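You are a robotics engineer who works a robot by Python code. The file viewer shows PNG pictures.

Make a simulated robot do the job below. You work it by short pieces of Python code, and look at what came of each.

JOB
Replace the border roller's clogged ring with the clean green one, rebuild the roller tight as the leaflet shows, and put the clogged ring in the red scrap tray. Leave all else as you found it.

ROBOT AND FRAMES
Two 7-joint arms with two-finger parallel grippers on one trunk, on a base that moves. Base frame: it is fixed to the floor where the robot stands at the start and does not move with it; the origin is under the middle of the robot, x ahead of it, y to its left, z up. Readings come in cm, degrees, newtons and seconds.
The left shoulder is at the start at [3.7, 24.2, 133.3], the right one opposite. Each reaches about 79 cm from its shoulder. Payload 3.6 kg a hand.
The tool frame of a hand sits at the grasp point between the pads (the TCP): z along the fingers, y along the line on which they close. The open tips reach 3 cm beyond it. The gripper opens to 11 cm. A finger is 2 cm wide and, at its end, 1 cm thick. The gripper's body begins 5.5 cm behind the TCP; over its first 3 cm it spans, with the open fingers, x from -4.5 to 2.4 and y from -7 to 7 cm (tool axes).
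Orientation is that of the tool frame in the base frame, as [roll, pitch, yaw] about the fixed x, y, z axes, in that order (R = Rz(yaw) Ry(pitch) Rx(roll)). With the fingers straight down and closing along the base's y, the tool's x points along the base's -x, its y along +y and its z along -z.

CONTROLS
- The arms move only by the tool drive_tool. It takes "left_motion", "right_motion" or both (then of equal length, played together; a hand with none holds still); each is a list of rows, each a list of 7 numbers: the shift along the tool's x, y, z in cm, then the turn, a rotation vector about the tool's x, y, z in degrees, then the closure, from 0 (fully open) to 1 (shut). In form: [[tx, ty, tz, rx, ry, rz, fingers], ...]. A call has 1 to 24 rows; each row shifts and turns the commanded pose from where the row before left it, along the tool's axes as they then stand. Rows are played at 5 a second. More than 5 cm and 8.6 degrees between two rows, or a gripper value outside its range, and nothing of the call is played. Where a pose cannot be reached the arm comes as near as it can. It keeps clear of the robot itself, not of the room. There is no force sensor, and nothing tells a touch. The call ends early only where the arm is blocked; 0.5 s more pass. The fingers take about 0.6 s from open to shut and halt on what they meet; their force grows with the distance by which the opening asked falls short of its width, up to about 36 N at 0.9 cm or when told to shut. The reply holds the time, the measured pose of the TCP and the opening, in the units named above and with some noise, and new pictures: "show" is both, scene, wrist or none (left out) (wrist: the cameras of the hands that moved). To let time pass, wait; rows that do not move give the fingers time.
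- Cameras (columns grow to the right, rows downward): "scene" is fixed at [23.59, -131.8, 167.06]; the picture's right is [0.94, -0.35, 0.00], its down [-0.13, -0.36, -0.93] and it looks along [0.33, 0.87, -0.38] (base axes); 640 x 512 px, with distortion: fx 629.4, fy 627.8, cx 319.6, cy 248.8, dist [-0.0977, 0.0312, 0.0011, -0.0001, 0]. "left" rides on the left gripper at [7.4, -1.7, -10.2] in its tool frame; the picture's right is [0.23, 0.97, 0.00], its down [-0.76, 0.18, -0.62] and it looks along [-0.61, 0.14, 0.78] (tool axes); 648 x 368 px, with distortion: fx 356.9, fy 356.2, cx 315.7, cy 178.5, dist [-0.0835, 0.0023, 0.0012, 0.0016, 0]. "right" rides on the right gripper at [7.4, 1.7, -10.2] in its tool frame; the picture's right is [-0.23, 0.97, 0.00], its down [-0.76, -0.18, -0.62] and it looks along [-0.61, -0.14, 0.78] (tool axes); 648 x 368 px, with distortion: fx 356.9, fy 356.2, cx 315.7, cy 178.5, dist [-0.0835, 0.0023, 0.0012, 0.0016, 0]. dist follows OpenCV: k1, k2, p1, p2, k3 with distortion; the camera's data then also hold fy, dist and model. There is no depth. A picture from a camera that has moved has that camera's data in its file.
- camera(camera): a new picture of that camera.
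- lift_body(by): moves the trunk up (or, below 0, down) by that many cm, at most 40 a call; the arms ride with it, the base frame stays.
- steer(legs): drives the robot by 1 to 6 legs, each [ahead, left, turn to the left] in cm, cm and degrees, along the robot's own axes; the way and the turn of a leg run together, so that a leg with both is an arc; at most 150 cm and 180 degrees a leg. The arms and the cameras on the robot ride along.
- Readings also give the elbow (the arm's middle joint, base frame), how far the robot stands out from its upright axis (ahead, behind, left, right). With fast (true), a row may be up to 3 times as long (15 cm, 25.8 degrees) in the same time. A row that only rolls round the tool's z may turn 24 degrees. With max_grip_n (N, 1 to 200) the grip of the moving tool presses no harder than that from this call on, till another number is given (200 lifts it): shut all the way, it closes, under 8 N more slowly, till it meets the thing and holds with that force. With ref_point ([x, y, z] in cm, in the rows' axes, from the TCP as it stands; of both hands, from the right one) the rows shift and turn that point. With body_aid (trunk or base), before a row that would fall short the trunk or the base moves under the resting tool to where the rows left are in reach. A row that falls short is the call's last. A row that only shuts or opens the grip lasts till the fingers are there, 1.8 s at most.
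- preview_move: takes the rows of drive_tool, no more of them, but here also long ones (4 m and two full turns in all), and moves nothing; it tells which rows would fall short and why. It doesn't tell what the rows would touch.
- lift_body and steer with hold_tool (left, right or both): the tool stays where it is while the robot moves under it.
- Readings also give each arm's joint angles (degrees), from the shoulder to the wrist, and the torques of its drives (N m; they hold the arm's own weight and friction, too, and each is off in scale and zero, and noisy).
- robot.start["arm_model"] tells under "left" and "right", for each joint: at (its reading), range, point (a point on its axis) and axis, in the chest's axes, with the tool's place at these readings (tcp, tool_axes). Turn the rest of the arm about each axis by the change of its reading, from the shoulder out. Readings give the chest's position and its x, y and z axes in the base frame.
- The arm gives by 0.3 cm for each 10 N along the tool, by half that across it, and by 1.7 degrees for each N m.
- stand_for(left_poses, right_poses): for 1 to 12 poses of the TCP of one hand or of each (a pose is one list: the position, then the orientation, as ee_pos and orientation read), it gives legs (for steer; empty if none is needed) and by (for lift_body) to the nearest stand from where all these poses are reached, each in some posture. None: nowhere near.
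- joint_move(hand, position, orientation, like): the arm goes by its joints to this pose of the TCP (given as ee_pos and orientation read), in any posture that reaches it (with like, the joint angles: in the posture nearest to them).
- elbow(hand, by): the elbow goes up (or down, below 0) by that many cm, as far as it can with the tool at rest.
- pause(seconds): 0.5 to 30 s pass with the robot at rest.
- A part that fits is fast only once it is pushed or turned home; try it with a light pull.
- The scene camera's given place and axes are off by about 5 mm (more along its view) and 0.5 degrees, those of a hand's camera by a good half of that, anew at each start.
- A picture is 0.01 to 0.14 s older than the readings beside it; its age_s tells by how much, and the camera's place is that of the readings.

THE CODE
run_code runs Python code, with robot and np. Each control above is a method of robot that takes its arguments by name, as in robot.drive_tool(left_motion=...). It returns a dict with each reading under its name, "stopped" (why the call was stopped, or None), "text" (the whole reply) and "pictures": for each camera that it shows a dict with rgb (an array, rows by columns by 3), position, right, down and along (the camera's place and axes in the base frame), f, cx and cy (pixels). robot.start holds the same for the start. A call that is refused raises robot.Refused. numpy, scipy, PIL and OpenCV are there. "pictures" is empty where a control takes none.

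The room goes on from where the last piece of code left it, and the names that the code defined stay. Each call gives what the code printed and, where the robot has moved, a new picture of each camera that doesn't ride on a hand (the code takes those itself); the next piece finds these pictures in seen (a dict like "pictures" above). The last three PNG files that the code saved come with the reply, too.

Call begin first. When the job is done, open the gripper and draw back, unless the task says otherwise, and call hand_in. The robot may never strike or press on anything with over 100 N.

Request:
begin()

```text
The code runs in /workdir/runs/start0.
clock: 0.0
left_ee_pos: [41.95, 42.09, 135.05]
left_orientation: [-180.0, 0.2, -180.0]
left_gripper_width: 10.99
left_joint angles: [132.9, 64.2, -105.8, 89.1, 163.9, -143.7, 82.4]
left_joint torques: [11.58, -6.01, 6.71, -2.54, 0.09, 0.01, 0.05]
left_elbow: [16.66, 51.22, 142.94]
right_ee_pos: [40.85, -4.18, 139.54]
right_orientation: [180.0, -0.1, -179.9]
right_gripper_width: 10.99
right_joint angles: [131.2, 14.9, -96.2, 81.9, -96.4, 123.0, -154.7]
right_joint torques: [12.77, 1.65, 5.02, -4.16, 0.05, -0.02, 0.06]
right_elbow: [28.32, -29.44, 152.32]
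trunk travel left (down, up): [-44.7, 31.6]
robot x, y, heading: [0.29, 0.53, -0.4]
stands out: [46.8, 27.0, 57.7, 35.9]
chest position: [1.82, -0.02, 133.45]
chest axes: [[0.9988, 0.0, -0.0486], [0.0, 1.0, -0.0002], [0.0486, 0.0002, 0.9988]]
at 0 s; pictures: scene
```

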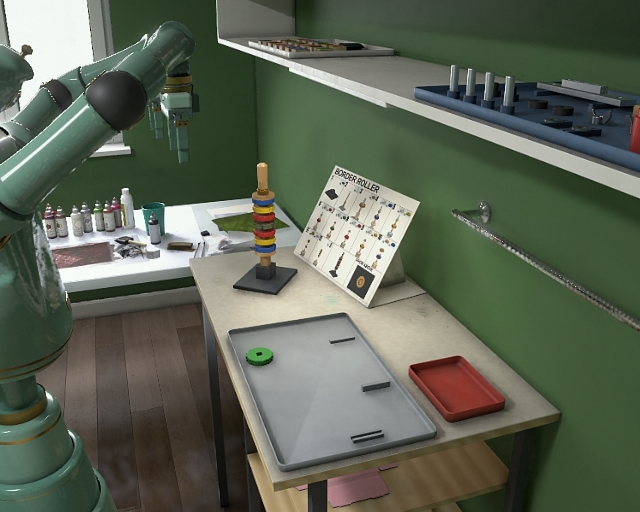

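```python
import numpy as np, cv2, json
from PIL import Image
print(robot.start.keys())
print(json.dumps(robot.start['arm_model'], default=str)[:3000])
p=robot.start['pictures']['scene']
print({k:v for k,v in p.items() if k!='rgb'})
im=Image.fromarray(p['rgb'])
im.crop((220,140,440,320)).resize((1320,1080),Image.LANCZOS).save('a.png')
for c in ['left','right']:
    r=robot.camera(camera=c)
    q=r['pictures'][c]
    print({k:v for k,v in q.items() if k!='rgb'})
    Image.fromarray(q['rgb']).save(c+'.png')
```

```text
dict_keys(['stopped', 'text', 'clock', 'left_ee_pos', 'left_orientation', 'left_gripper_width', 'left_joint angles', 'left_joint torques', 'left_elbow', 'right_ee_pos', 'right_orientation', 'right_gripper_width', 'right_joint angles', 'right_joint torques', 'right_elbow', 'trunk travel left (down, up)', 'robot x, y, heading', 'stands out', 'chest position', 'chest axes', 'pictures', 'arm_model'])
{"left": {"at": [132.9, 64.22, -105.81, 89.07, 163.86, -143.74, 82.41], "range": [[-66.0, 170.0], [-23.0, 147.0], [-147.0, 147.0], [2.0, 144.0], [-164.0, 164.0], [-164.0, 164.0], [-172.0, 172.0]], "point": [[1.94, 17.35, 0.03], [1.94, 24.15, 0.03], [4.92, 32.58, 2.8], [14.27, 51.02, 10.41], [22.76, 49.94, 14.9], [38.92, 42.04, 22.64], [39.19, 42.04, 17.15]], "axis": [[0.0, -1.0, -0.0002], [-0.681, -0.0001, 0.7323], [-0.3185, -0.9004, -0.2964], [0.4756, 0.1187, -0.8716], [-0.8251, 0.4038, -0.3952], [-0.8817, -0.115, 0.4576], [-0.0489, -0.0001, 0.9988]], "slides": [false, false, false, false, false, false, false], "tcp": [39.85, 42.04, 3.66], "tool_axes": [[-0.9988, -0.0007, -0.0489], [-0.0007, 1.0, 0.0001], [0.0489, 0.0001, -0.9988]]}, "right": {"at": [131.18, 14.87, -96.16, 81.87, -96.35, 123.03, -154.74], "range": [[-66.0, 170.0], [-23.0, 147.0], [-147.0, 147.0],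 [2.0, 144.0], [-164.0, 164.0], [-164.0, 164.0], [-172.0, 172.0]], "point": [[1.94, -17.39, 0.02], [1.94, -24.19, 0.02], [8.75, -26.6, 5.98], [25.4, -29.4, 20.14], [30.73, -22.11, 23.57], [37.84, -4.19, 27.03], [38.1, -4.19, 21.53]], "axis": [[0.0, -1.0, -0.0002], [0.6587, 0.0001, -0.7524], [0.7272, -0.2568, 0.6366], [-0.6342, 0.1035, 0.7662], [0.3628, 0.915, 0.1767], [-0.3454, 0.7834, -0.5167], [0.0478, 0.0007, -0.9989]], "slides": [false, false, false, false, false, false, false], "tcp": [38.75, -4.18, 8.05], "tool_axes": [[-0.9989, -0.0003, -0.0478], [-0.0003, 1.0, 0.0007], [0.0478, 0.0007, -0.9989]]}}
{'position': array([  23.59, -131.8 ,  167.06]), 'right': array([ 0.9356, -0.353 ,  0.    ]), 'down': array([-0.134 , -0.3551, -0.9252]), 'along': array([ 0.3266,  0.8656, -0.3795]), 'f': 629.4, 'cx': 319.6, 'cy': 248.8, 'fy': 627.8, 'dist': array([-0.0977,  0.0312,  0.0011, -0.0001,  0.    ]), 'model': 'radial', 'age_s': 0.052}
{'position': array([ 34.57,  40.36, 145.31]), 'right': array([-2.270e-01,  9.739e-01,  8.000e-04]), 'down': array([0.7625, 0.1773, 0.6222]), 'along': array([ 0.6058,  0.1418, -0.7829]), 'f': 356.9, 'cx': 315.7, 'cy': 178.5, 'fy': 356.2, 'dist': array([-0.0835,  0.0023,  0.0012,  0.0016,  0.    ]), 'model': 'radial', 'age_s': 0.047}
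{'position': array([ 33.6 ,  -2.47, 149.76]), 'right': array([2.261e-01, 9.741e-01, 1.000e-04]), 'down': array([ 0.7622, -0.177 ,  0.6226]), 'along': array([ 0.6065, -0.1408, -0.7825]), 'f': 356.9, 'cx': 315.7, 'cy': 178.5, 'fy': 356.2, 'dist': array([-0.0835,  0.0023,  0.0012,  0.0016,  0.    ]), 'model': 'radial', 'age_s': 0.029}
at 0 s; pictures: a.png, left.png, right.png
```

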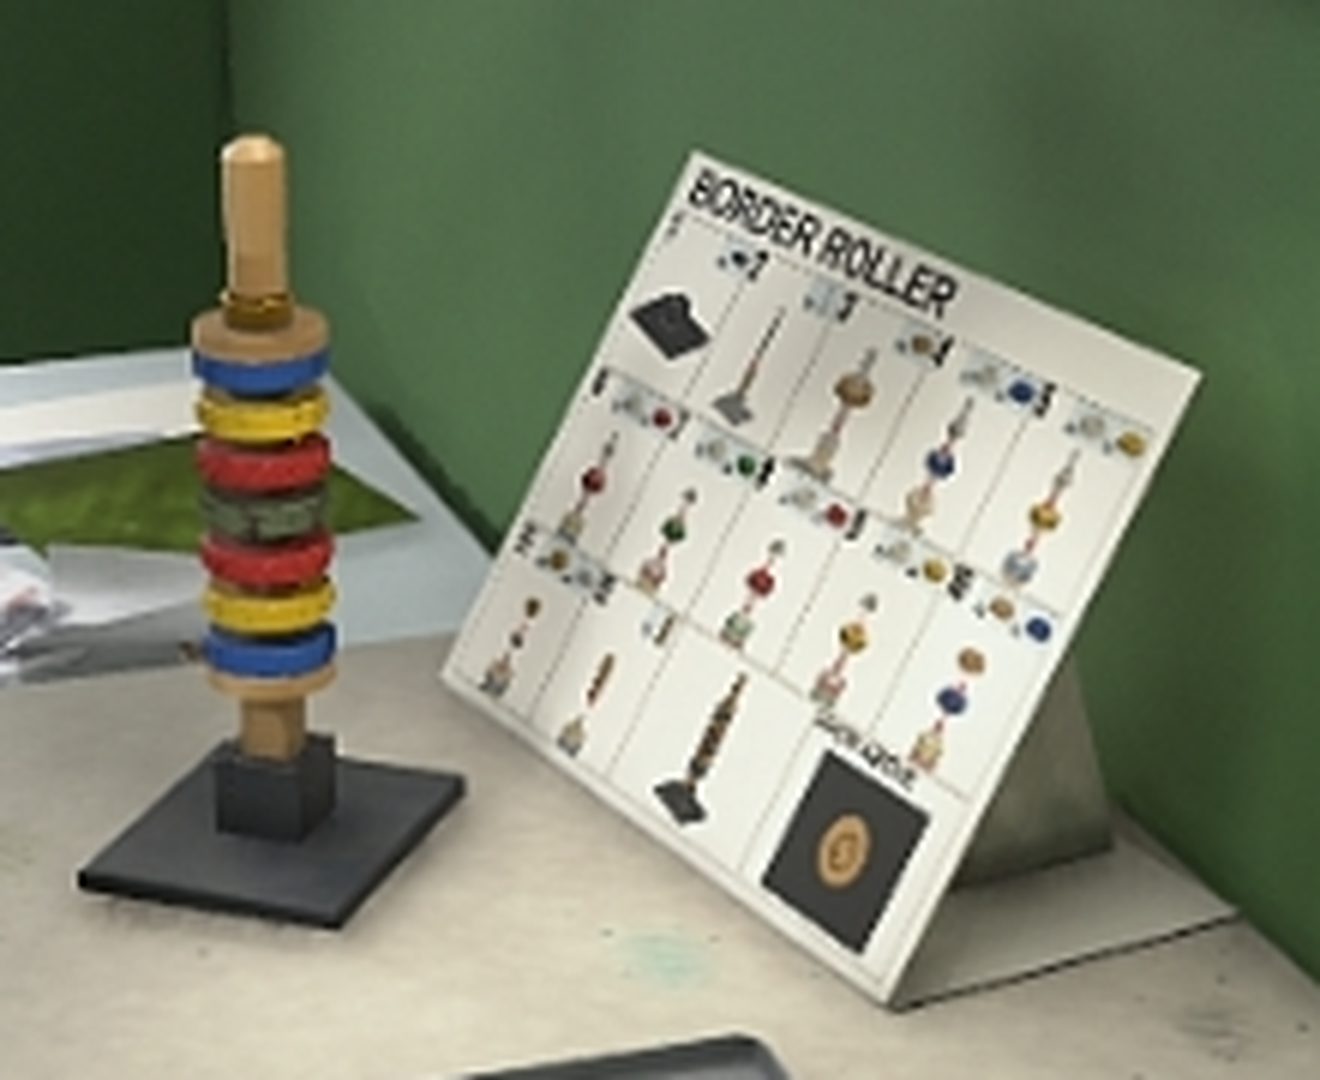

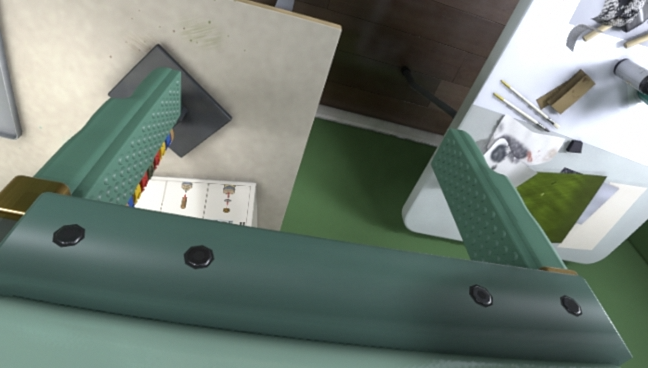

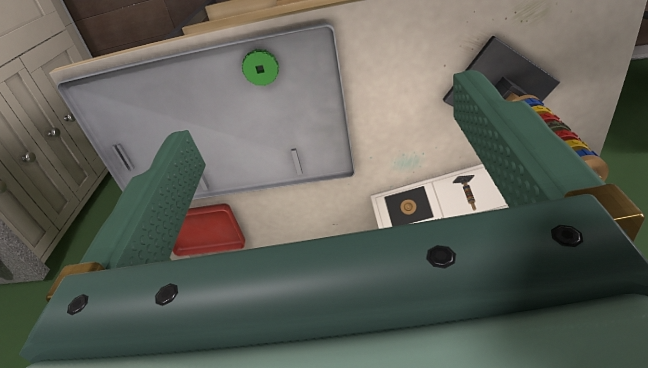

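```python
from scipy.spatial.transform import Rotation as Rot
np.set_printoptions(precision=2, suppress=True, linewidth=150)
def Kof(p): return np.array([[p['f'],0,p['cx']],[0,p.get('fy',p['f']),p['cy']],[0,0,1.]])
def ray(p,u,v):
    x=cv2.undistortPointsIter(np.array([[[u,v]]],float),Kof(p),np.array(p['dist'],float),None,None,(3,50,1e-9))[0,0]
    d=x[0]*np.array(p['right'])+x[1]*np.array(p['down'])+np.array(p['along'])
    return np.array(p['position'],float), d/np.linalg.norm(d)
def proj(p,P):
    P=np.atleast_2d(np.array(P,float))
    M=np.array([p['right'],p['down'],p['along']])
    Q=(P-np.array(p['position']))@M.T
    uv,_=cv2.projectPoints(Q,np.zeros(3),np.zeros(3),Kof(p),np.array(p['dist'],float))
    return uv[:,0,:]
def onz(p,u,v,z):
    o,d=ray(p,u,v); return o+d*(z-o[2])/d[2]
def tri(obs):
    A=np.zeros((3,3));b=np.zeros(3);rs=[]
    for p,u,v in obs:
        o,d=ray(p,u,v);M=np.eye(3)-np.outer(d,d);A+=M;b+=M@o;rs.append((o,M))
    X=np.linalg.solve(A,b)
    return X,[round(float(np.linalg.norm(M@(X-o))),2) for o,M in rs]
S0=robot.start['pictures']['scene']
L0=robot.camera(camera='left')['pictures']['left']
R0=robot.camera(camera='right')['pictures']['right']
print('green',tri([(S0,259.5,354),(R0,260,69)]))
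print('stand corner',tri([(S0,233,286),(R0,494,36),(L0,159,44)]))
print('table corner',tri([(S0,190,259),(L0,341,27)]))
print('tray corner',tri([(S0,228,331),(R0,332,25)]))
print('tray corner',tri([(S0,346,313),(R0,353,176)]))
print('leaflet bl',tri([(S0,293.5,253),(L0,257,182)]))
print('leaflet br',tri([(S0,368,307),(R0,371,195)]))
def crop(p,box,s,name,rot=False):
    im=Image.fromarray(p['rgb']).crop(box); im=im.resize((int(im.width*s),int(im.height*s)),Image.BICUBIC)
    if rot: im=im.rotate(180)
    im.save(name)
crop(S0,(200,290,570,490),3.5,'a.png')
crop(R0,(0,0,648,368),2,'b.png',True)
```

```text
green (array([ 52.97, -16.31,  93.44]), [0.12, 0.12])
stand corner (array([55.92, 21.4 , 92.56]), [0.19, 0.11, 0.22])
table corner (array([48.34, 47.3 , 91.22]), [0.41, 0.41])
tray corner (array([48.88, -3.45, 93.16]), [0.13, 0.13])
tray corner (array([78.36, -5.17, 93.35]), [0.02, 0.02])
leaflet bl (array([79.41, 39.18, 91.89]), [0.08, 0.08])
leaflet br (array([85.57, -2.3 , 92.14]), [0.16, 0.16])
at 0 s; pictures: a.png, b.png
```

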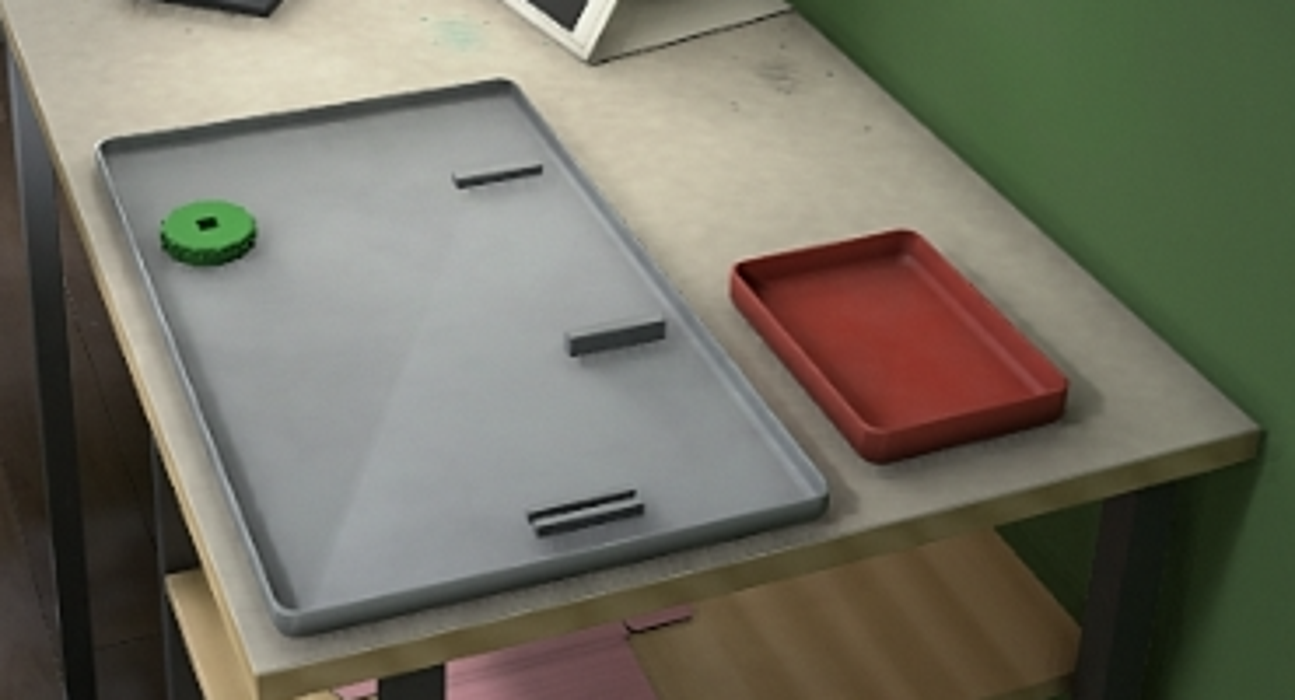

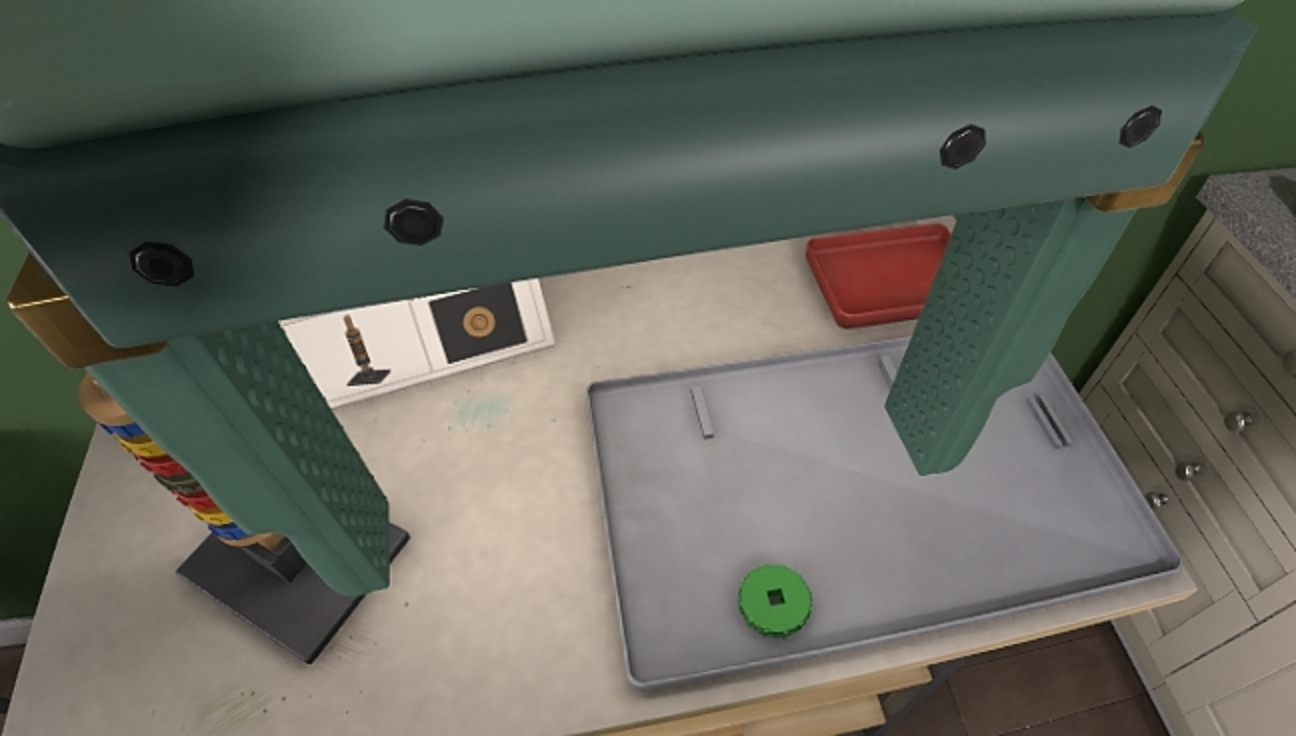

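```python
crop(S0,(220,150,320,300),7,'a.png')
for n,(u,v) in dict(a=(233,286),b=(276,293),c=(297,270)).items(): print(n,onz(S0,u,v,92.6))
for n,(u,v) in dict(a=(159,44),b=(232,118),c=(184,156),d=(108,95)).items(): print(n,onz(L0,u,v,92.6))
for n,(u,v) in dict(a=(494,36),b=(559,82),c=(443,99)).items(): print(n,onz(R0,u,v,92.6))
def onx(p,u,v,x):
    o,d=ray(p,u,v); return o+d*(x-o[0])/d[0]
def ony(p,u,v,y):
    o,d=ray(p,u,v); return o+d*(y-o[1])/d[1]
for v in [163,190,202,210,218,226,235,243,250,257,265,276]: print(v,ony(S0,263+(v-163)*0.03,v,21))
print('leaf tl',ony(S0,336,165,41),'tr',ony(S0,420,202,0))
print('table corners',onz(S0,274,485,91.5),onz(S0,560,414,91.5),onz(S0,426,292,91.5))
print('red',[onz(S0,u,v,94) for u,v in [(409,366),(461,356),(505,400),(449,414)]])
print('grey',[onz(S0,u,v,93.3) for u,v in [(228,331),(346,313),(437,431),(281,467)]])
for x in (75,80,85): print('shelf',onx(S0,218,40,x),onx(S0,639,185,x))
```

```text
a [56.1 21.3 92.6]
b [65.84 13.05 92.6 ]
c [75.88 25.24 92.6 ]
a [55.69 21.37 92.6 ]
b [65.9  33.31 92.6 ]
c [75.67 25.37 92.6 ]
d [65.97 12.68 92.6 ]
a [55.94 21.5  92.6 ]
b [66.4  33.58 92.6 ]
c [65.5 13.1 92.6]
163 [ 65.68  21.   126.25]
190 [ 65.65  21.   118.99]
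202 [ 65.64  21.   115.69]
210 [ 65.63  21.   113.46]
218 [ 65.63  21.   111.21]
226 [ 65.62  21.   108.94]
235 [ 65.6   21.   106.35]
243 [ 65.59  21.   104.03]
250 [ 65.58  21.   101.98]
257 [65.57 21.   99.92]
265 [65.56 21.   97.53]
276 [65.54 21.   94.21]
leaf tl [ 94.13  41.   118.17] tr [100.3    0.   118.12]
table corners [ 44.94 -53.75  91.5 ] [102.47 -55.62  91.5 ] [104.72   1.35  91.5 ]
red [array([ 81.06, -32.9 ,  94.  ]), array([ 93.5, -33.5,  94. ]), array([ 92.79, -50.48,  94.  ]), array([ 80.29, -50.26,  94.  ])]
grey [array([48.97, -3.64, 93.3 ]), array([78.37, -5.12, 93.3 ]), array([ 76.15, -53.04,  93.3 ]), array([ 46.78, -51.95,  93.3 ])]
shelf [ 75.   113.45 151.23] [ 75.   -87.15 149.5 ]
shelf [ 80.   137.3  149.69] [ 80.   -82.81 147.79]
shelf [ 85.   161.15 148.15] [ 85.   -78.47 146.09]
at 0 s; pictures: a.png
```

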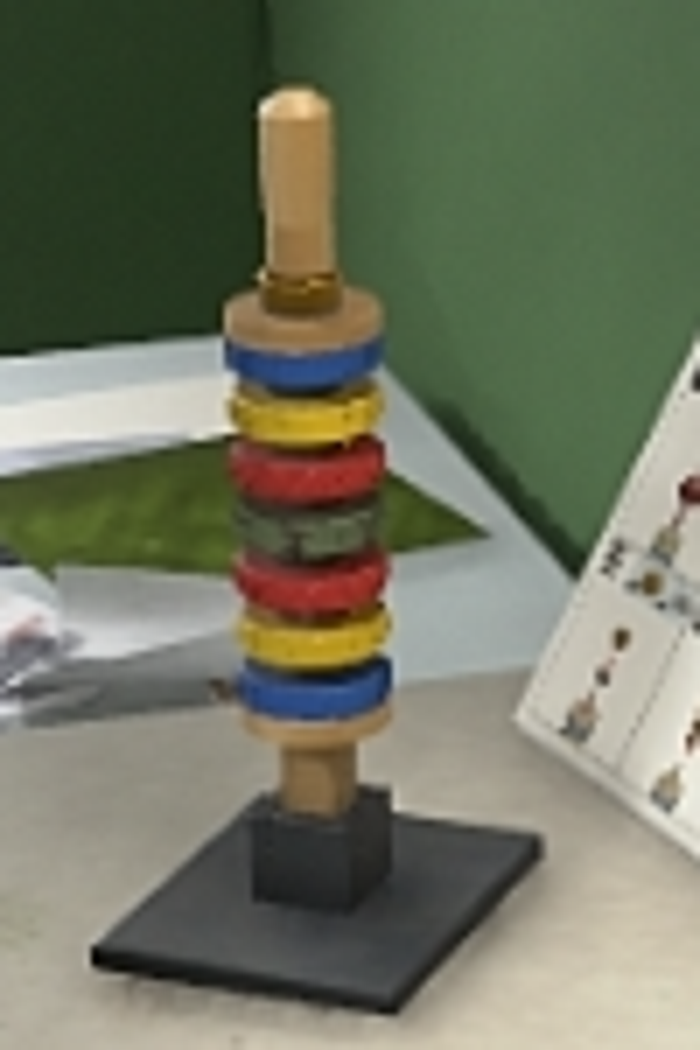

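```python
ST={'r':robot.start}
def upd(r):
    ST['r']=r; return r
def pose(h,r=None):
    r=r or ST['r']
    return np.array(r[h+'_ee_pos'],float), Rot.from_euler('xyz',r[h+'_orientation'],degrees=True).as_matrix()
def ori(yaw,down,roll=0):
    # fingers point along heading yaw, 'down' degrees below horizontal; camera (tool x) on top; roll about tool z
    y,d=np.radians([yaw,down])
    z=np.array([np.cos(y)*np.cos(d),np.sin(y)*np.cos(d),-np.sin(d)])
    x=np.array([np.cos(y)*np.sin(d),np.sin(y)*np.sin(d),np.cos(d)])
    R=np.column_stack([x,np.cross(z,x),z])
    return R@Rot.from_euler('z',roll,degrees=True).as_matrix()
def eul(R): return [float(a) for a in Rot.from_matrix(R).as_euler('xyz',degrees=True)]
GR={'left':0.0,'right':0.0}
def mkrows(p0,R0_,p1,R1,g,step=4.0,astep=8.0,n=None):
    rv=Rot.from_matrix(R0_.T@R1).as_rotvec()
    if n is None: n=max(1,int(np.ceil(max(np.linalg.norm(p1-p0)/step,np.degrees(np.linalg.norm(rv))/astep))))
    rows=[];R=R0_.copy();dR=Rot.from_rotvec(rv/n).as_matrix()
    for i in range(n):
        t=R.T@((p1-p0)/n)
        rows.append([*map(float,t),*map(float,np.degrees(rv/n)),float(g)])
        R=R@dR
    return rows
def info(h,r=None):
    r=r or ST['r']
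    print(h,'pos',r[h+'_ee_pos'],'ori',r[h+'_orientation'],'w',r[h+'_gripper_width'],'J',r[h+'_joint angles'],'elb',r[h+'_elbow'],'t',r['clock'],'stop',r['stopped'])
def move(h,p=None,R=None,g=None,step=4.0,astep=8.0,quiet=False,**kw):
    p0,R0_=pose(h)
    p=p0 if p is None else np.array(p,float); R=R0_ if R is None else R
    if g is not None: GR[h]=g
    rows=mkrows(p0,R0_,p,R,GR[h],step,astep)
    for i in range(0,len(rows),24):
        r=upd(robot.drive_tool(**{h+'_motion':rows[i:i+24]},**kw))
        if r['stopped']: print('STOP',r['text']); break
    if not quiet: info(h)
    return r
def prev(h,p,R):
    p0,R0_=pose(h)
    rows=mkrows(p0,R0_,np.array(p,float),R,GR[h],5,8.5)
    if len(rows)>24: rows=mkrows(p0,R0_,np.array(p,float),R,GR[h],n=24)
    r=robot.preview_move(**{h+'_motion':rows}); print(r['text']); return r
def cam(c,name=None,s=2,box=None):
    r=robot.camera(camera=c); p=r['pictures'][c]
    if name: crop(p,box or (0,0,p['rgb'].shape[1],p['rgb'].shape[0]),s,name)
    return p
def jmove(h,p,R,like=None):
    kw={} if like is None else dict(like=like)
    r=upd(robot.joint_move(hand=h,position=[float(a) for a in p],orientation=eul(R),**kw)); info(h); return r
print(robot.stand_for(right_poses=[[60,0,115,*eul(ori(25,10))],[72,3,112,*eul(ori(25,10))]]))
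prev('right',[50,-8,122],ori(25,15))
```

```text
{'stopped': None, 'text': 'legs: [[7.5, 0.0, 0.0]]\nby: -10.0', 'legs': [[7.5, 0.0, 0.0]], 'by': -10.0, 'pictures': {}}
every row is in reach
at 0 s; pictures: scene
```

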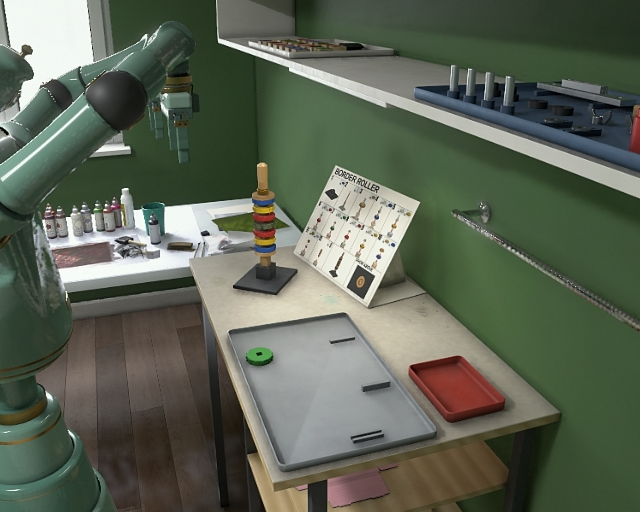

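```python
r=upd(robot.drive_tool(right_motion=[[0,0,0,0,0,20,0]]*9)); info('right')
move('right',[52,-8,125],ori(25,15))
p=cam('right','a.png')
```

```text
right pos [40.84, -4.23, 139.66] ori [179.9, 0.3, -0.2] w 10.99 J [125.3, 15.1, -87.6, 82.0, -107.5, 131.8, 23.4] elb [29.79, -29.37, 149.87] t 3.0 stop None
right pos [50.28, -7.25, 127.27] ori [-175.3, -62.5, 17.4] w 10.99 J [109.1, 39.4, -102.1, 125.5, -163.9, 71.6, 67.0] elb [28.73, -41.7, 140.01] t 5.3 stop None
at 5 s; pictures: scene, a.png
```

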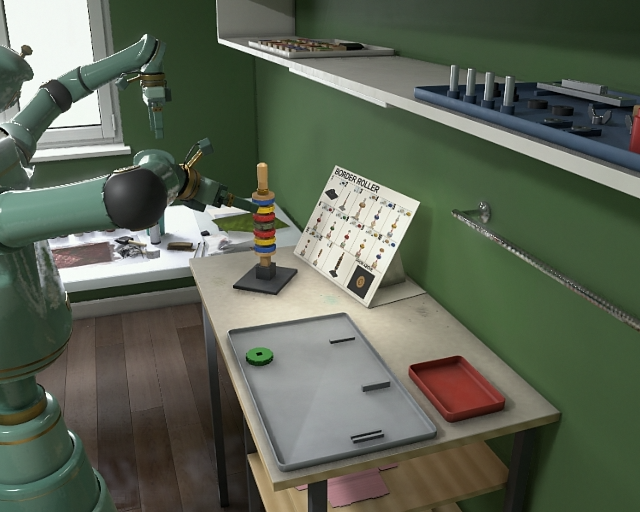

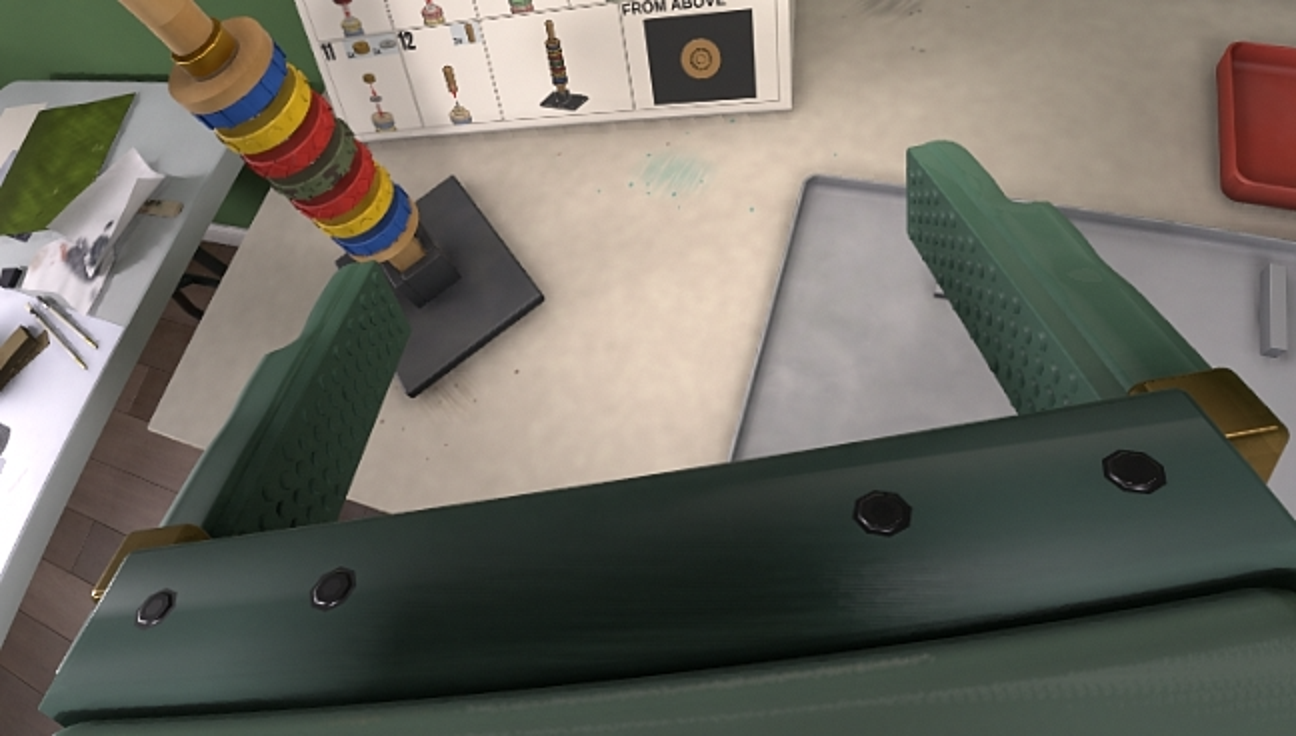

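```python
print(ST['r']['text'])
AM=robot.start['arm_model']
def fk_chest(h,q):
    m=AM[h];Rr=np.eye(3);t=np.zeros(3);pts=[]
    for i in range(7):
        a=np.array(m['axis'][i],float);a/=np.linalg.norm(a);c=np.array(m['point'][i],float)
        pts.append(Rr@c+t)
        Ri=Rot.from_rotvec(a*np.radians(q[i]-m['at'][i])).as_matrix()
        t=Rr@(c-Ri@c)+t;Rr=Rr@Ri
    return Rr@np.array(m['tcp'])+t, Rr@np.array(m['tool_axes']).T, np.array(pts)
def chest(r=None):
    r=r or ST['r']; return np.array(r['chest position'],float), np.array(r['chest axes'],float).T
def fk(h,q,ch=None):
    c,C=ch or chest()
    p,R,pts=fk_chest(h,q); return C@p+c, C@R, pts@C.T+c
p,R,pts=fk('right',ST['r']['right_joint angles']);print(p,eul(R));print(pts)
from scipy.optimize import least_squares
def ik(h,p,R,q0,ch=None,w=0.002):
    lo,hi=np.array(AM[h]['range']).T
    mid=(lo+hi)/2;half=(hi-lo)/2
    def f(q):
        pp,RR,_=fk(h,q,ch)
        return np.r_[pp-p,np.degrees(Rot.from_matrix(R@RR.T).as_rotvec())*0.5,0.3*((q-mid)/half)**3]
    s=least_squares(f,np.clip(q0,lo+1,hi-1),bounds=(lo,hi),max_nfev=60)
    return s.x,np.linalg.norm(s.fun[:6])
def iks(h,p,R,ch=None,n=14,seed=0):
    rng=np.random.default_rng(seed);lo,hi=np.array(AM[h]['range']).T;out=[]
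    for k in range(n):
        q,e=ik(h,np.array(p,float),R,rng.uniform(lo*0.8+hi*0.2,lo*0.2+hi*0.8),ch)
        if e<0.3 and not any(np.abs(q-o).max()<15 for o in out): out.append(q)
    for q in out: print(np.round(q),'elbow',fk(h,q,ch)[2][3])
    return out
import time;t=time.time()
iks('right',[60,-2,118],ori(25,10));print(time.time()-t)
```

```text
clock: 5.3
left_ee_pos: [41.91, 42.08, 135.05]
left_orientation: [-180.0, 0.2, -180.0]
left_gripper_width: 10.99
left_joint angles: [133.1, 64.2, -105.9, 89.0, 164.1, -143.9, 82.6]
left_joint torques: [11.88, -6.07, 6.68, -2.46, 0.12, 0.02, 0.06]
left_elbow: [16.51, 51.34, 143.06]
right_ee_pos: [50.28, -7.25, 127.27]
right_orientation: [-175.3, -62.5, 17.4]
right_gripper_width: 10.99
right_joint angles: [109.1, 39.4, -102.1, 125.5, -163.9, 71.6, 67.0]
right_joint torques: [12.13, -0.28, 6.77, -1.86, -0.62, -0.25, 0.02]
right_elbow: [28.73, -41.7, 140.01]
right hand out of reach, approached as far as the arm can: row 9 (row 9: joint 5 at its end (1 is at the shoulder); short by 1.3 cm and 5.0 degrees)
right joints allow a turn about the tool's z of: [110.0, -280.0]
trunk travel left (down, up): [-44.7, 31.6]
robot x, y, heading: [0.29, 0.53, -0.4]
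stands out: [55.5, 27.0, 57.7, 48.4]
chest position: [1.79, -0.11, 133.2]
chest axes: [[0.9988, 0.0, -0.049], [0.0, 1.0, -0.0001], [0.049, 0.0001, 0.9988]]
[ 50.19  -7.33 127.33] [-175.3553203698726, -62.63401319269056, 17.323228773573728]
[[  3.73 -17.5  133.13]
 [  3.73 -24.3  133.13]
 [ 10.67 -30.25 135.16]
 [ 28.78 -41.9  139.82]
 [ 32.59 -33.07 138.93]
 [ 34.59 -13.8  136.04]
 [ 39.12 -11.93 133.51]]
[ 77.  28. -91.  99. 158.  55.  75.] elbow [ 31.6  -36.21 125.14]
[ 66.  27. -78.  99.   8. -53. -91.] elbow [ 30.12 -35.8  120.73]
[ 26. -21.  -8.  99.  23. -56. 172.] elbow [ 17.77 -12.92 107.52]
2.123136520385742
at 5 s; pictures: none, as the robot has not moved
```

```python
def chk(r):
    for l in r['text'].split('\n'):
        if any(k in l for k in ['out of reach','blocked','short','bump','backed','refus']): print('!!',l)
def move(h,p=None,R=None,g=None,step=4.0,astep=8.0,quiet=False,**kw):
    p0,R0_=pose(h)
    p=p0 if p is None else np.array(p,float); R=R0_ if R is None else R
    if g is not None: GR[h]=g
    rows=mkrows(p0,R0_,p,R,GR[h],step,astep)
    for i in range(0,len(rows),24):
        r=upd(robot.drive_tool(**{h+'_motion':rows[i:i+24]},**kw)); chk(r)
        if r['stopped'] or 'out of reach' in r['text']: print('STOP',r['stopped']); break
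    if not quiet: info(h)
    return r
q,e=ik('right',np.array([50,-12,128.]),ori(25,10),[66,27,-78,99,8,-53,-91]);print(q,e)
jmove('right',[50,-12,128],ori(25,10),like=[float(a) for a in q])
p=cam('right','a.png')
```

```text
[ 72.33  51.64 -70.98 132.24  29.97 -66.08 -91.68] 0.003379518536463372
right pos [49.9, -11.99, 128.07] ori [178.2, -80.1, 26.8] w 10.99 J [78.7, 53.1, -78.4, 132.6, 28.0, -65.0, -86.9] elb [24.26, -47.15, 128.56] t 9.5 stop None
at 9 s; pictures: scene, a.png
```

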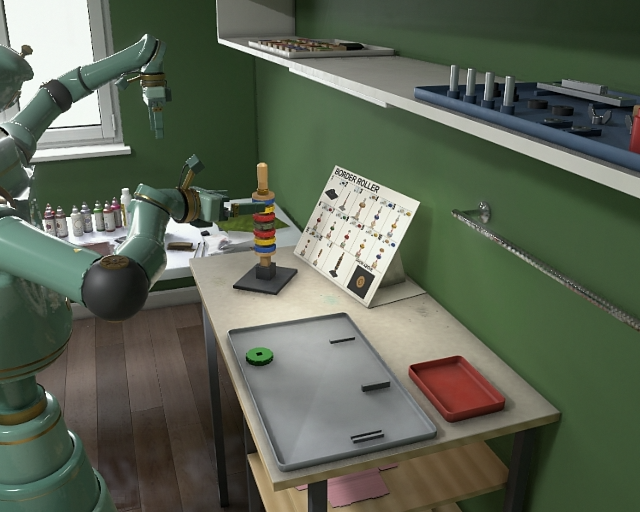

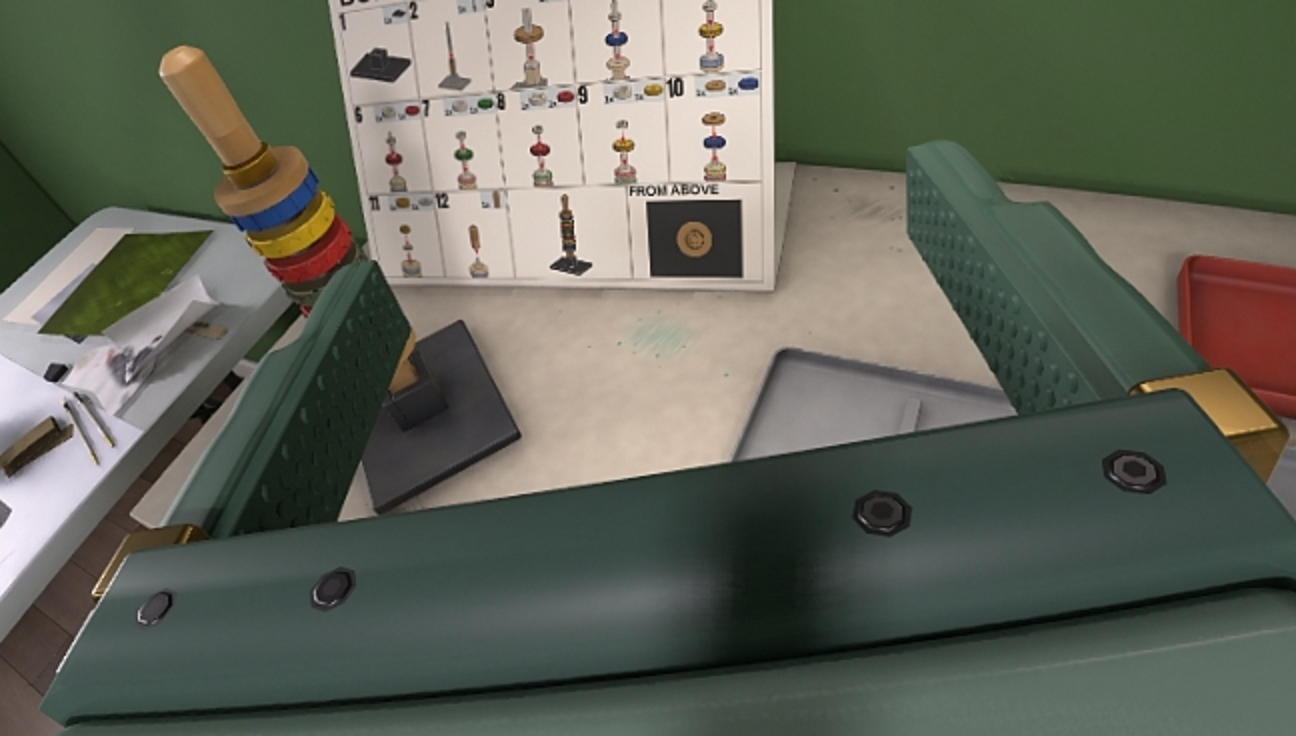

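```python
r=upd(robot.lift_body(by=-10)); info('right'); info('left'); print(chest())
prev('right',[73,3,112],ori(28,5))
```

```text
right pos [49.87, -12.04, 118.16] ori [-179.7, -79.8, 24.6] w 10.99 J [72.4, 52.7, -68.1, 137.0, 31.0, -70.0, -91.2] elb [25.44, -47.47, 115.45] t 11.3 stop None
left pos [41.81, 42.04, 125.05] ori [-180.0, 0.2, -180.0] w 10.99 J [147.5, 66.1, -118.2, 94.2, 163.6, -138.3, 79.1] elb [16.38, 51.61, 134.42] t 11.3 stop None
(array([  3.86,   0.04, 123.45]), array([[ 0.99,  0.  ,  0.11],
       [ 0.  ,  1.  ,  0.  ],
       [-0.11, -0.  ,  0.99]]))
every row is in reach
at 11 s; pictures: scene
```

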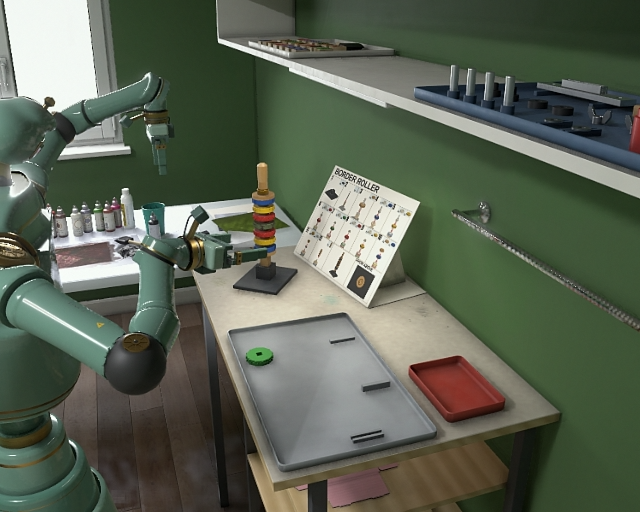

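```python
move('right',[73,3,116],ori(28,0))
pa=cam('right','a.png')
crop(pa,(100,0,480,240),3.5,'b.png')
```

```text
right pos [73.27, 2.78, 116.02] ori [10.6, -89.7, -162.5] w 10.99 J [77.4, 9.3, -70.2, 63.7, -3.9, -25.9, -98.3] elb [35.79, -26.52, 114.48] t 13.4 stop None
at 13 s; pictures: scene, a.png, b.png
```

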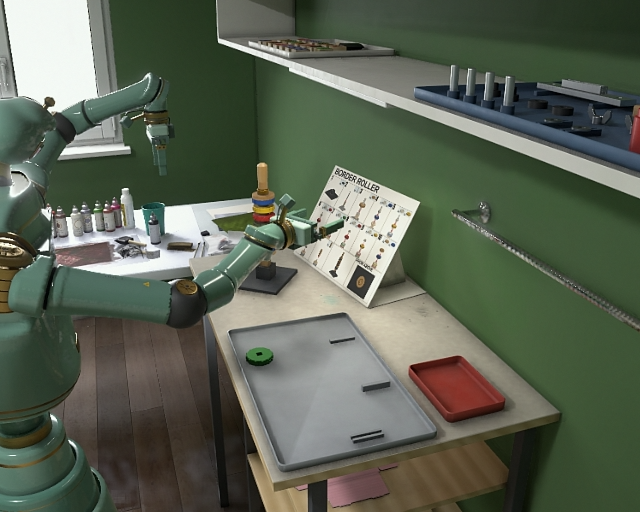

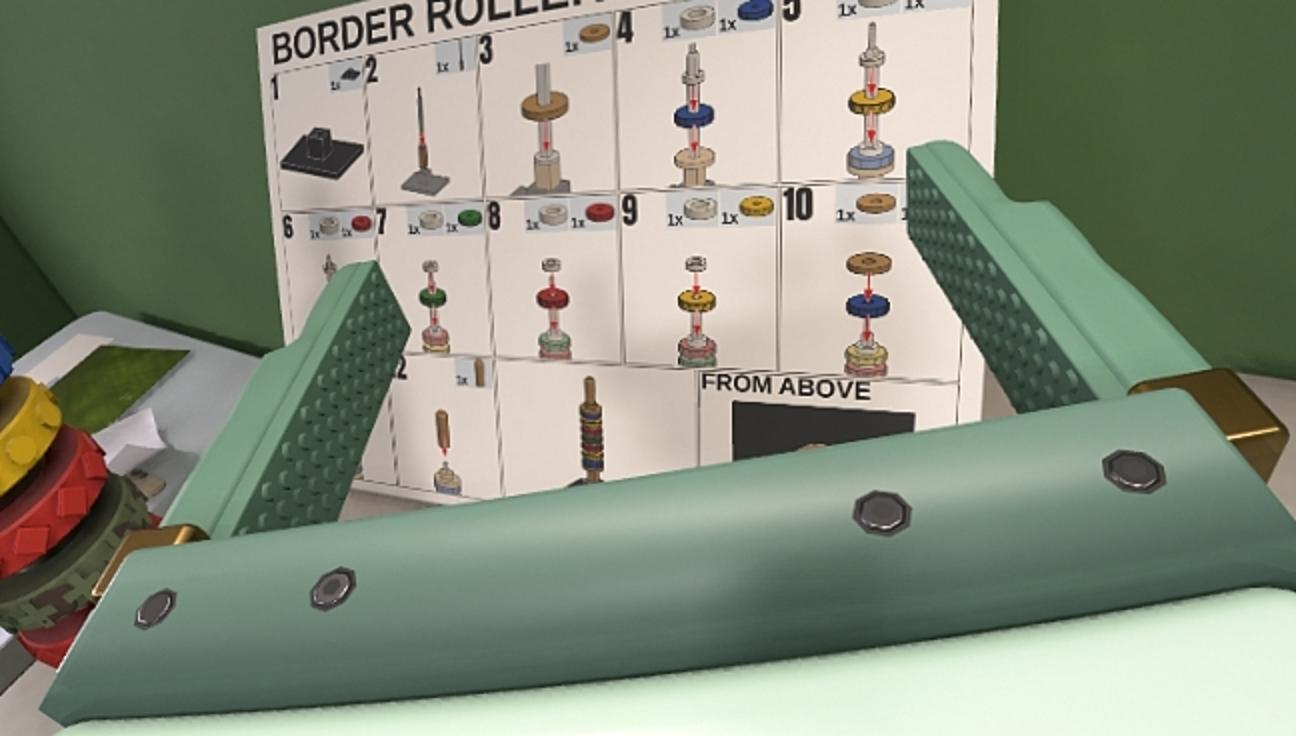

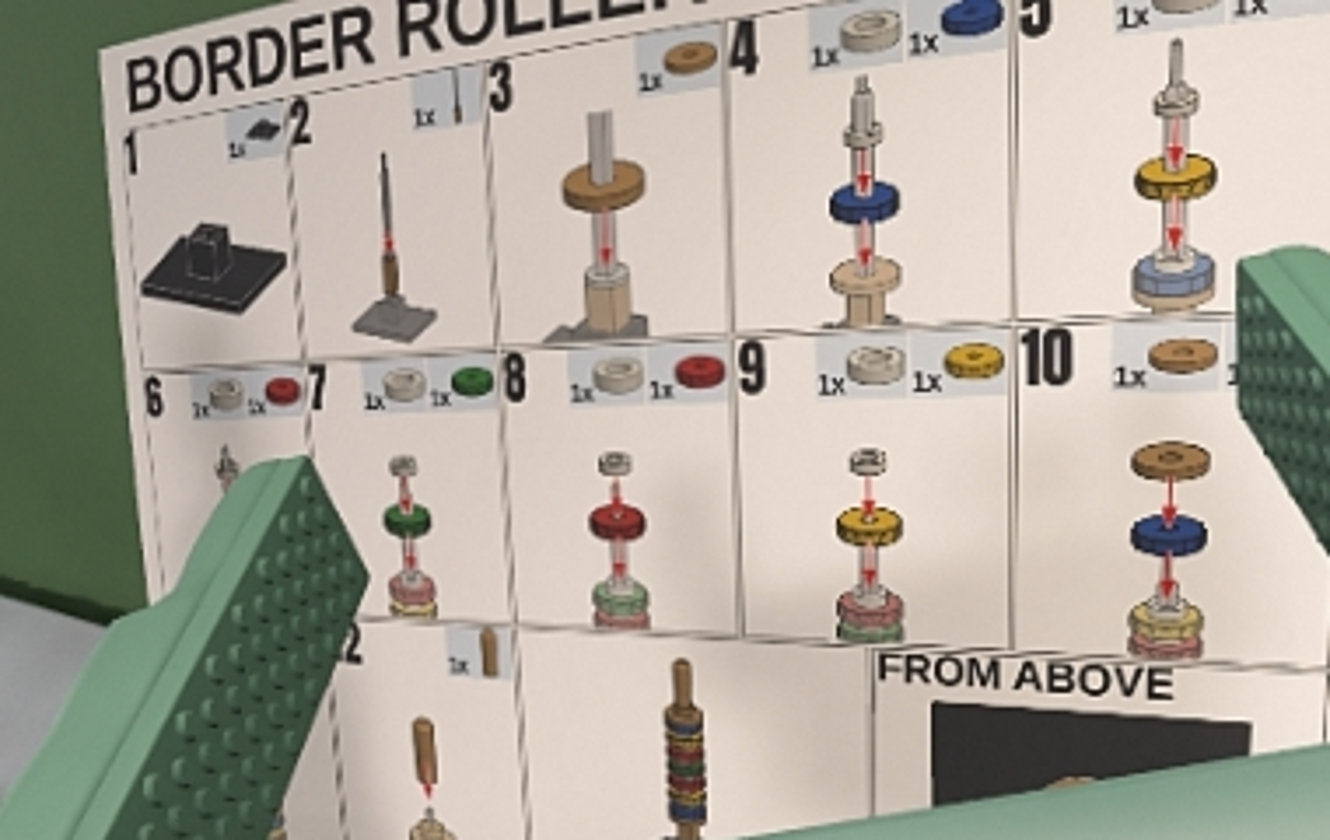

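```python
move('right',[72,7,104],ori(38,3))
pb=cam('right','a.png')
crop(pb,(150,0,480,240),4,'b.png')
```

```text
right pos [71.85, 7.37, 103.77] ori [-178.8, -86.9, 37.0] w 10.99 J [64.8, -1.7, -59.0, 44.7, -30.9, -0.6, -102.3] elb [33.16, -20.65, 108.45] t 14.7 stop None
at 15 s; pictures: scene, a.png, b.png
```

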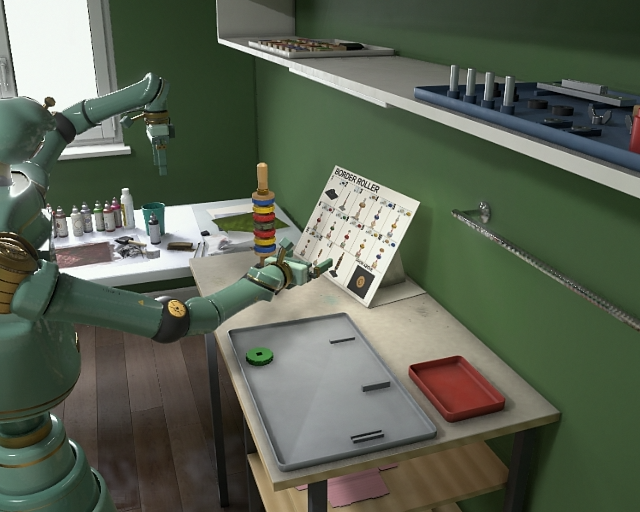

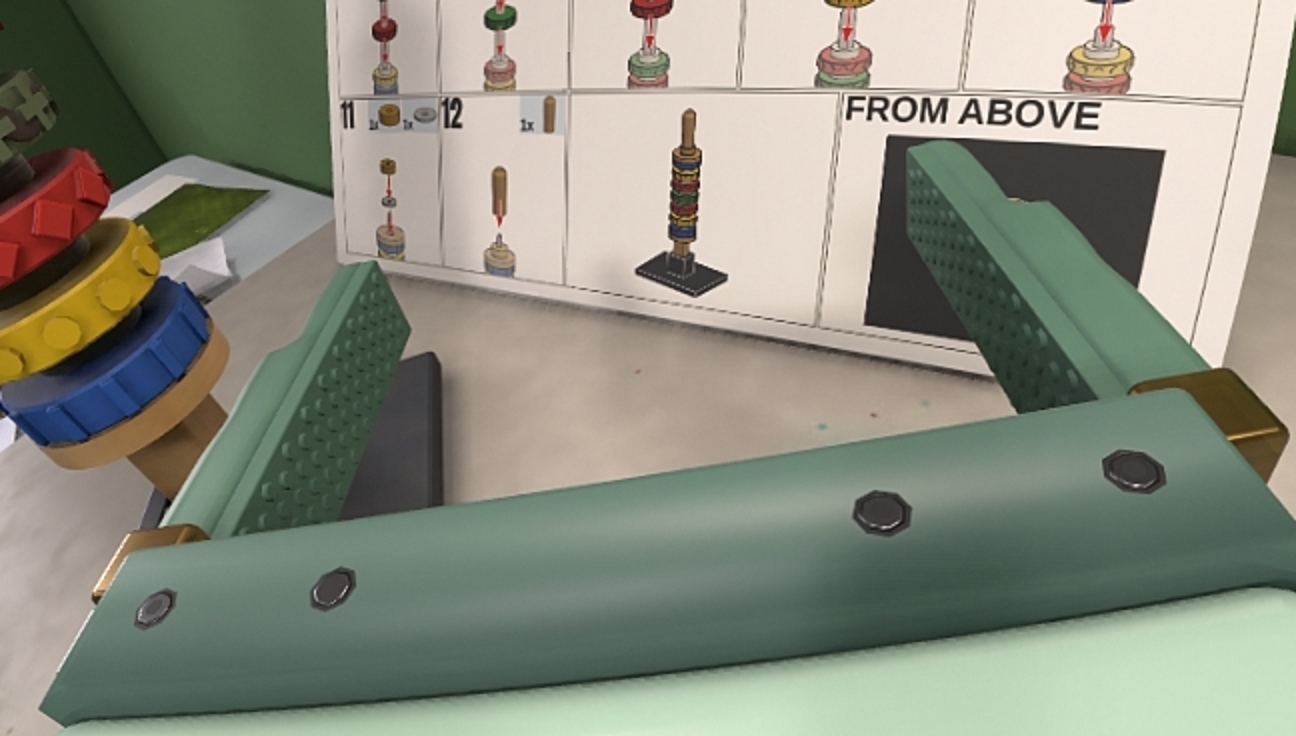

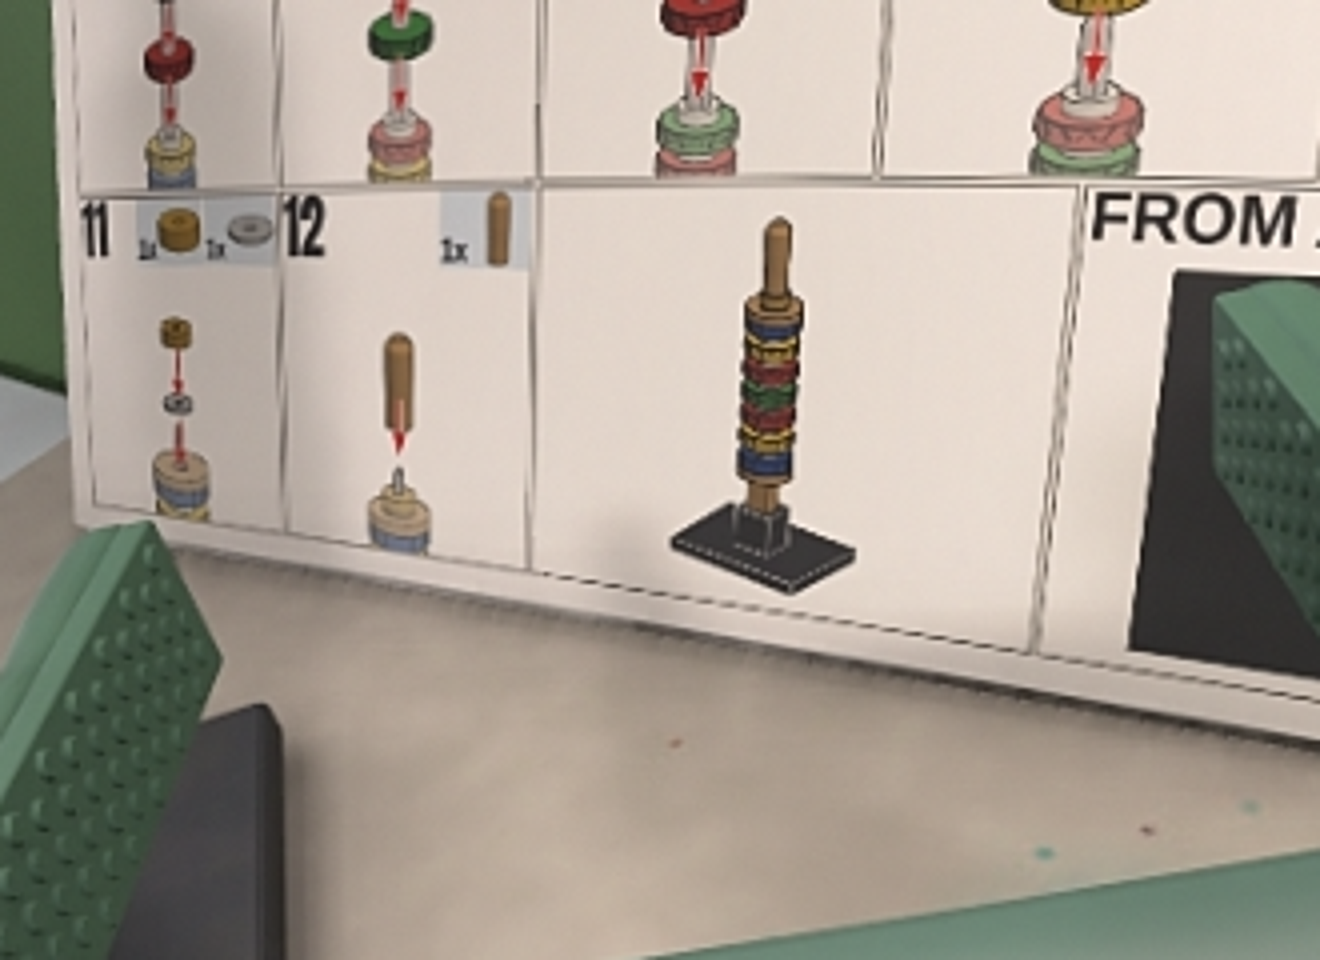

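```python
AX=np.array([65.8,23.2])
def side(yaw,dist,z): return [AX[0]-dist*np.cos(np.radians(yaw)),AX[1]-dist*np.sin(np.radians(yaw)),z]
move('right',[58,2,108],ori(45,0))
move('right',side(50,11,106),ori(50,-8))
V1=cam('right','a.png')
move('right',side(50,11,117),ori(50,-12))
V2=cam('right','b.png')
```

```text
right pos [58.04, 1.91, 107.91] ori [141.8, -89.9, 83.0] w 10.99 J [61.0, 28.3, -71.9, 99.3, -12.5, -23.9, -96.6] elb [29.74, -36.33, 107.27] t 15.9 stop None
right pos [58.64, 14.8, 106.11] ori [-0.9, -82.0, -129.0] w 10.99 J [49.0, 0.6, -56.7, 74.4, -41.9, -5.1, -100.6] elb [28.25, -21.88, 101.3] t 17.2 stop None
right pos [58.61, 14.79, 117.03] ori [-0.2, -78.1, -130.0] w 10.99 J [64.0, 5.1, -65.0, 83.6, -23.6, -19.0, -96.3] elb [33.1, -24.26, 107.5] t 18.2 stop None
at 18 s; pictures: scene, a.png, b.png
```

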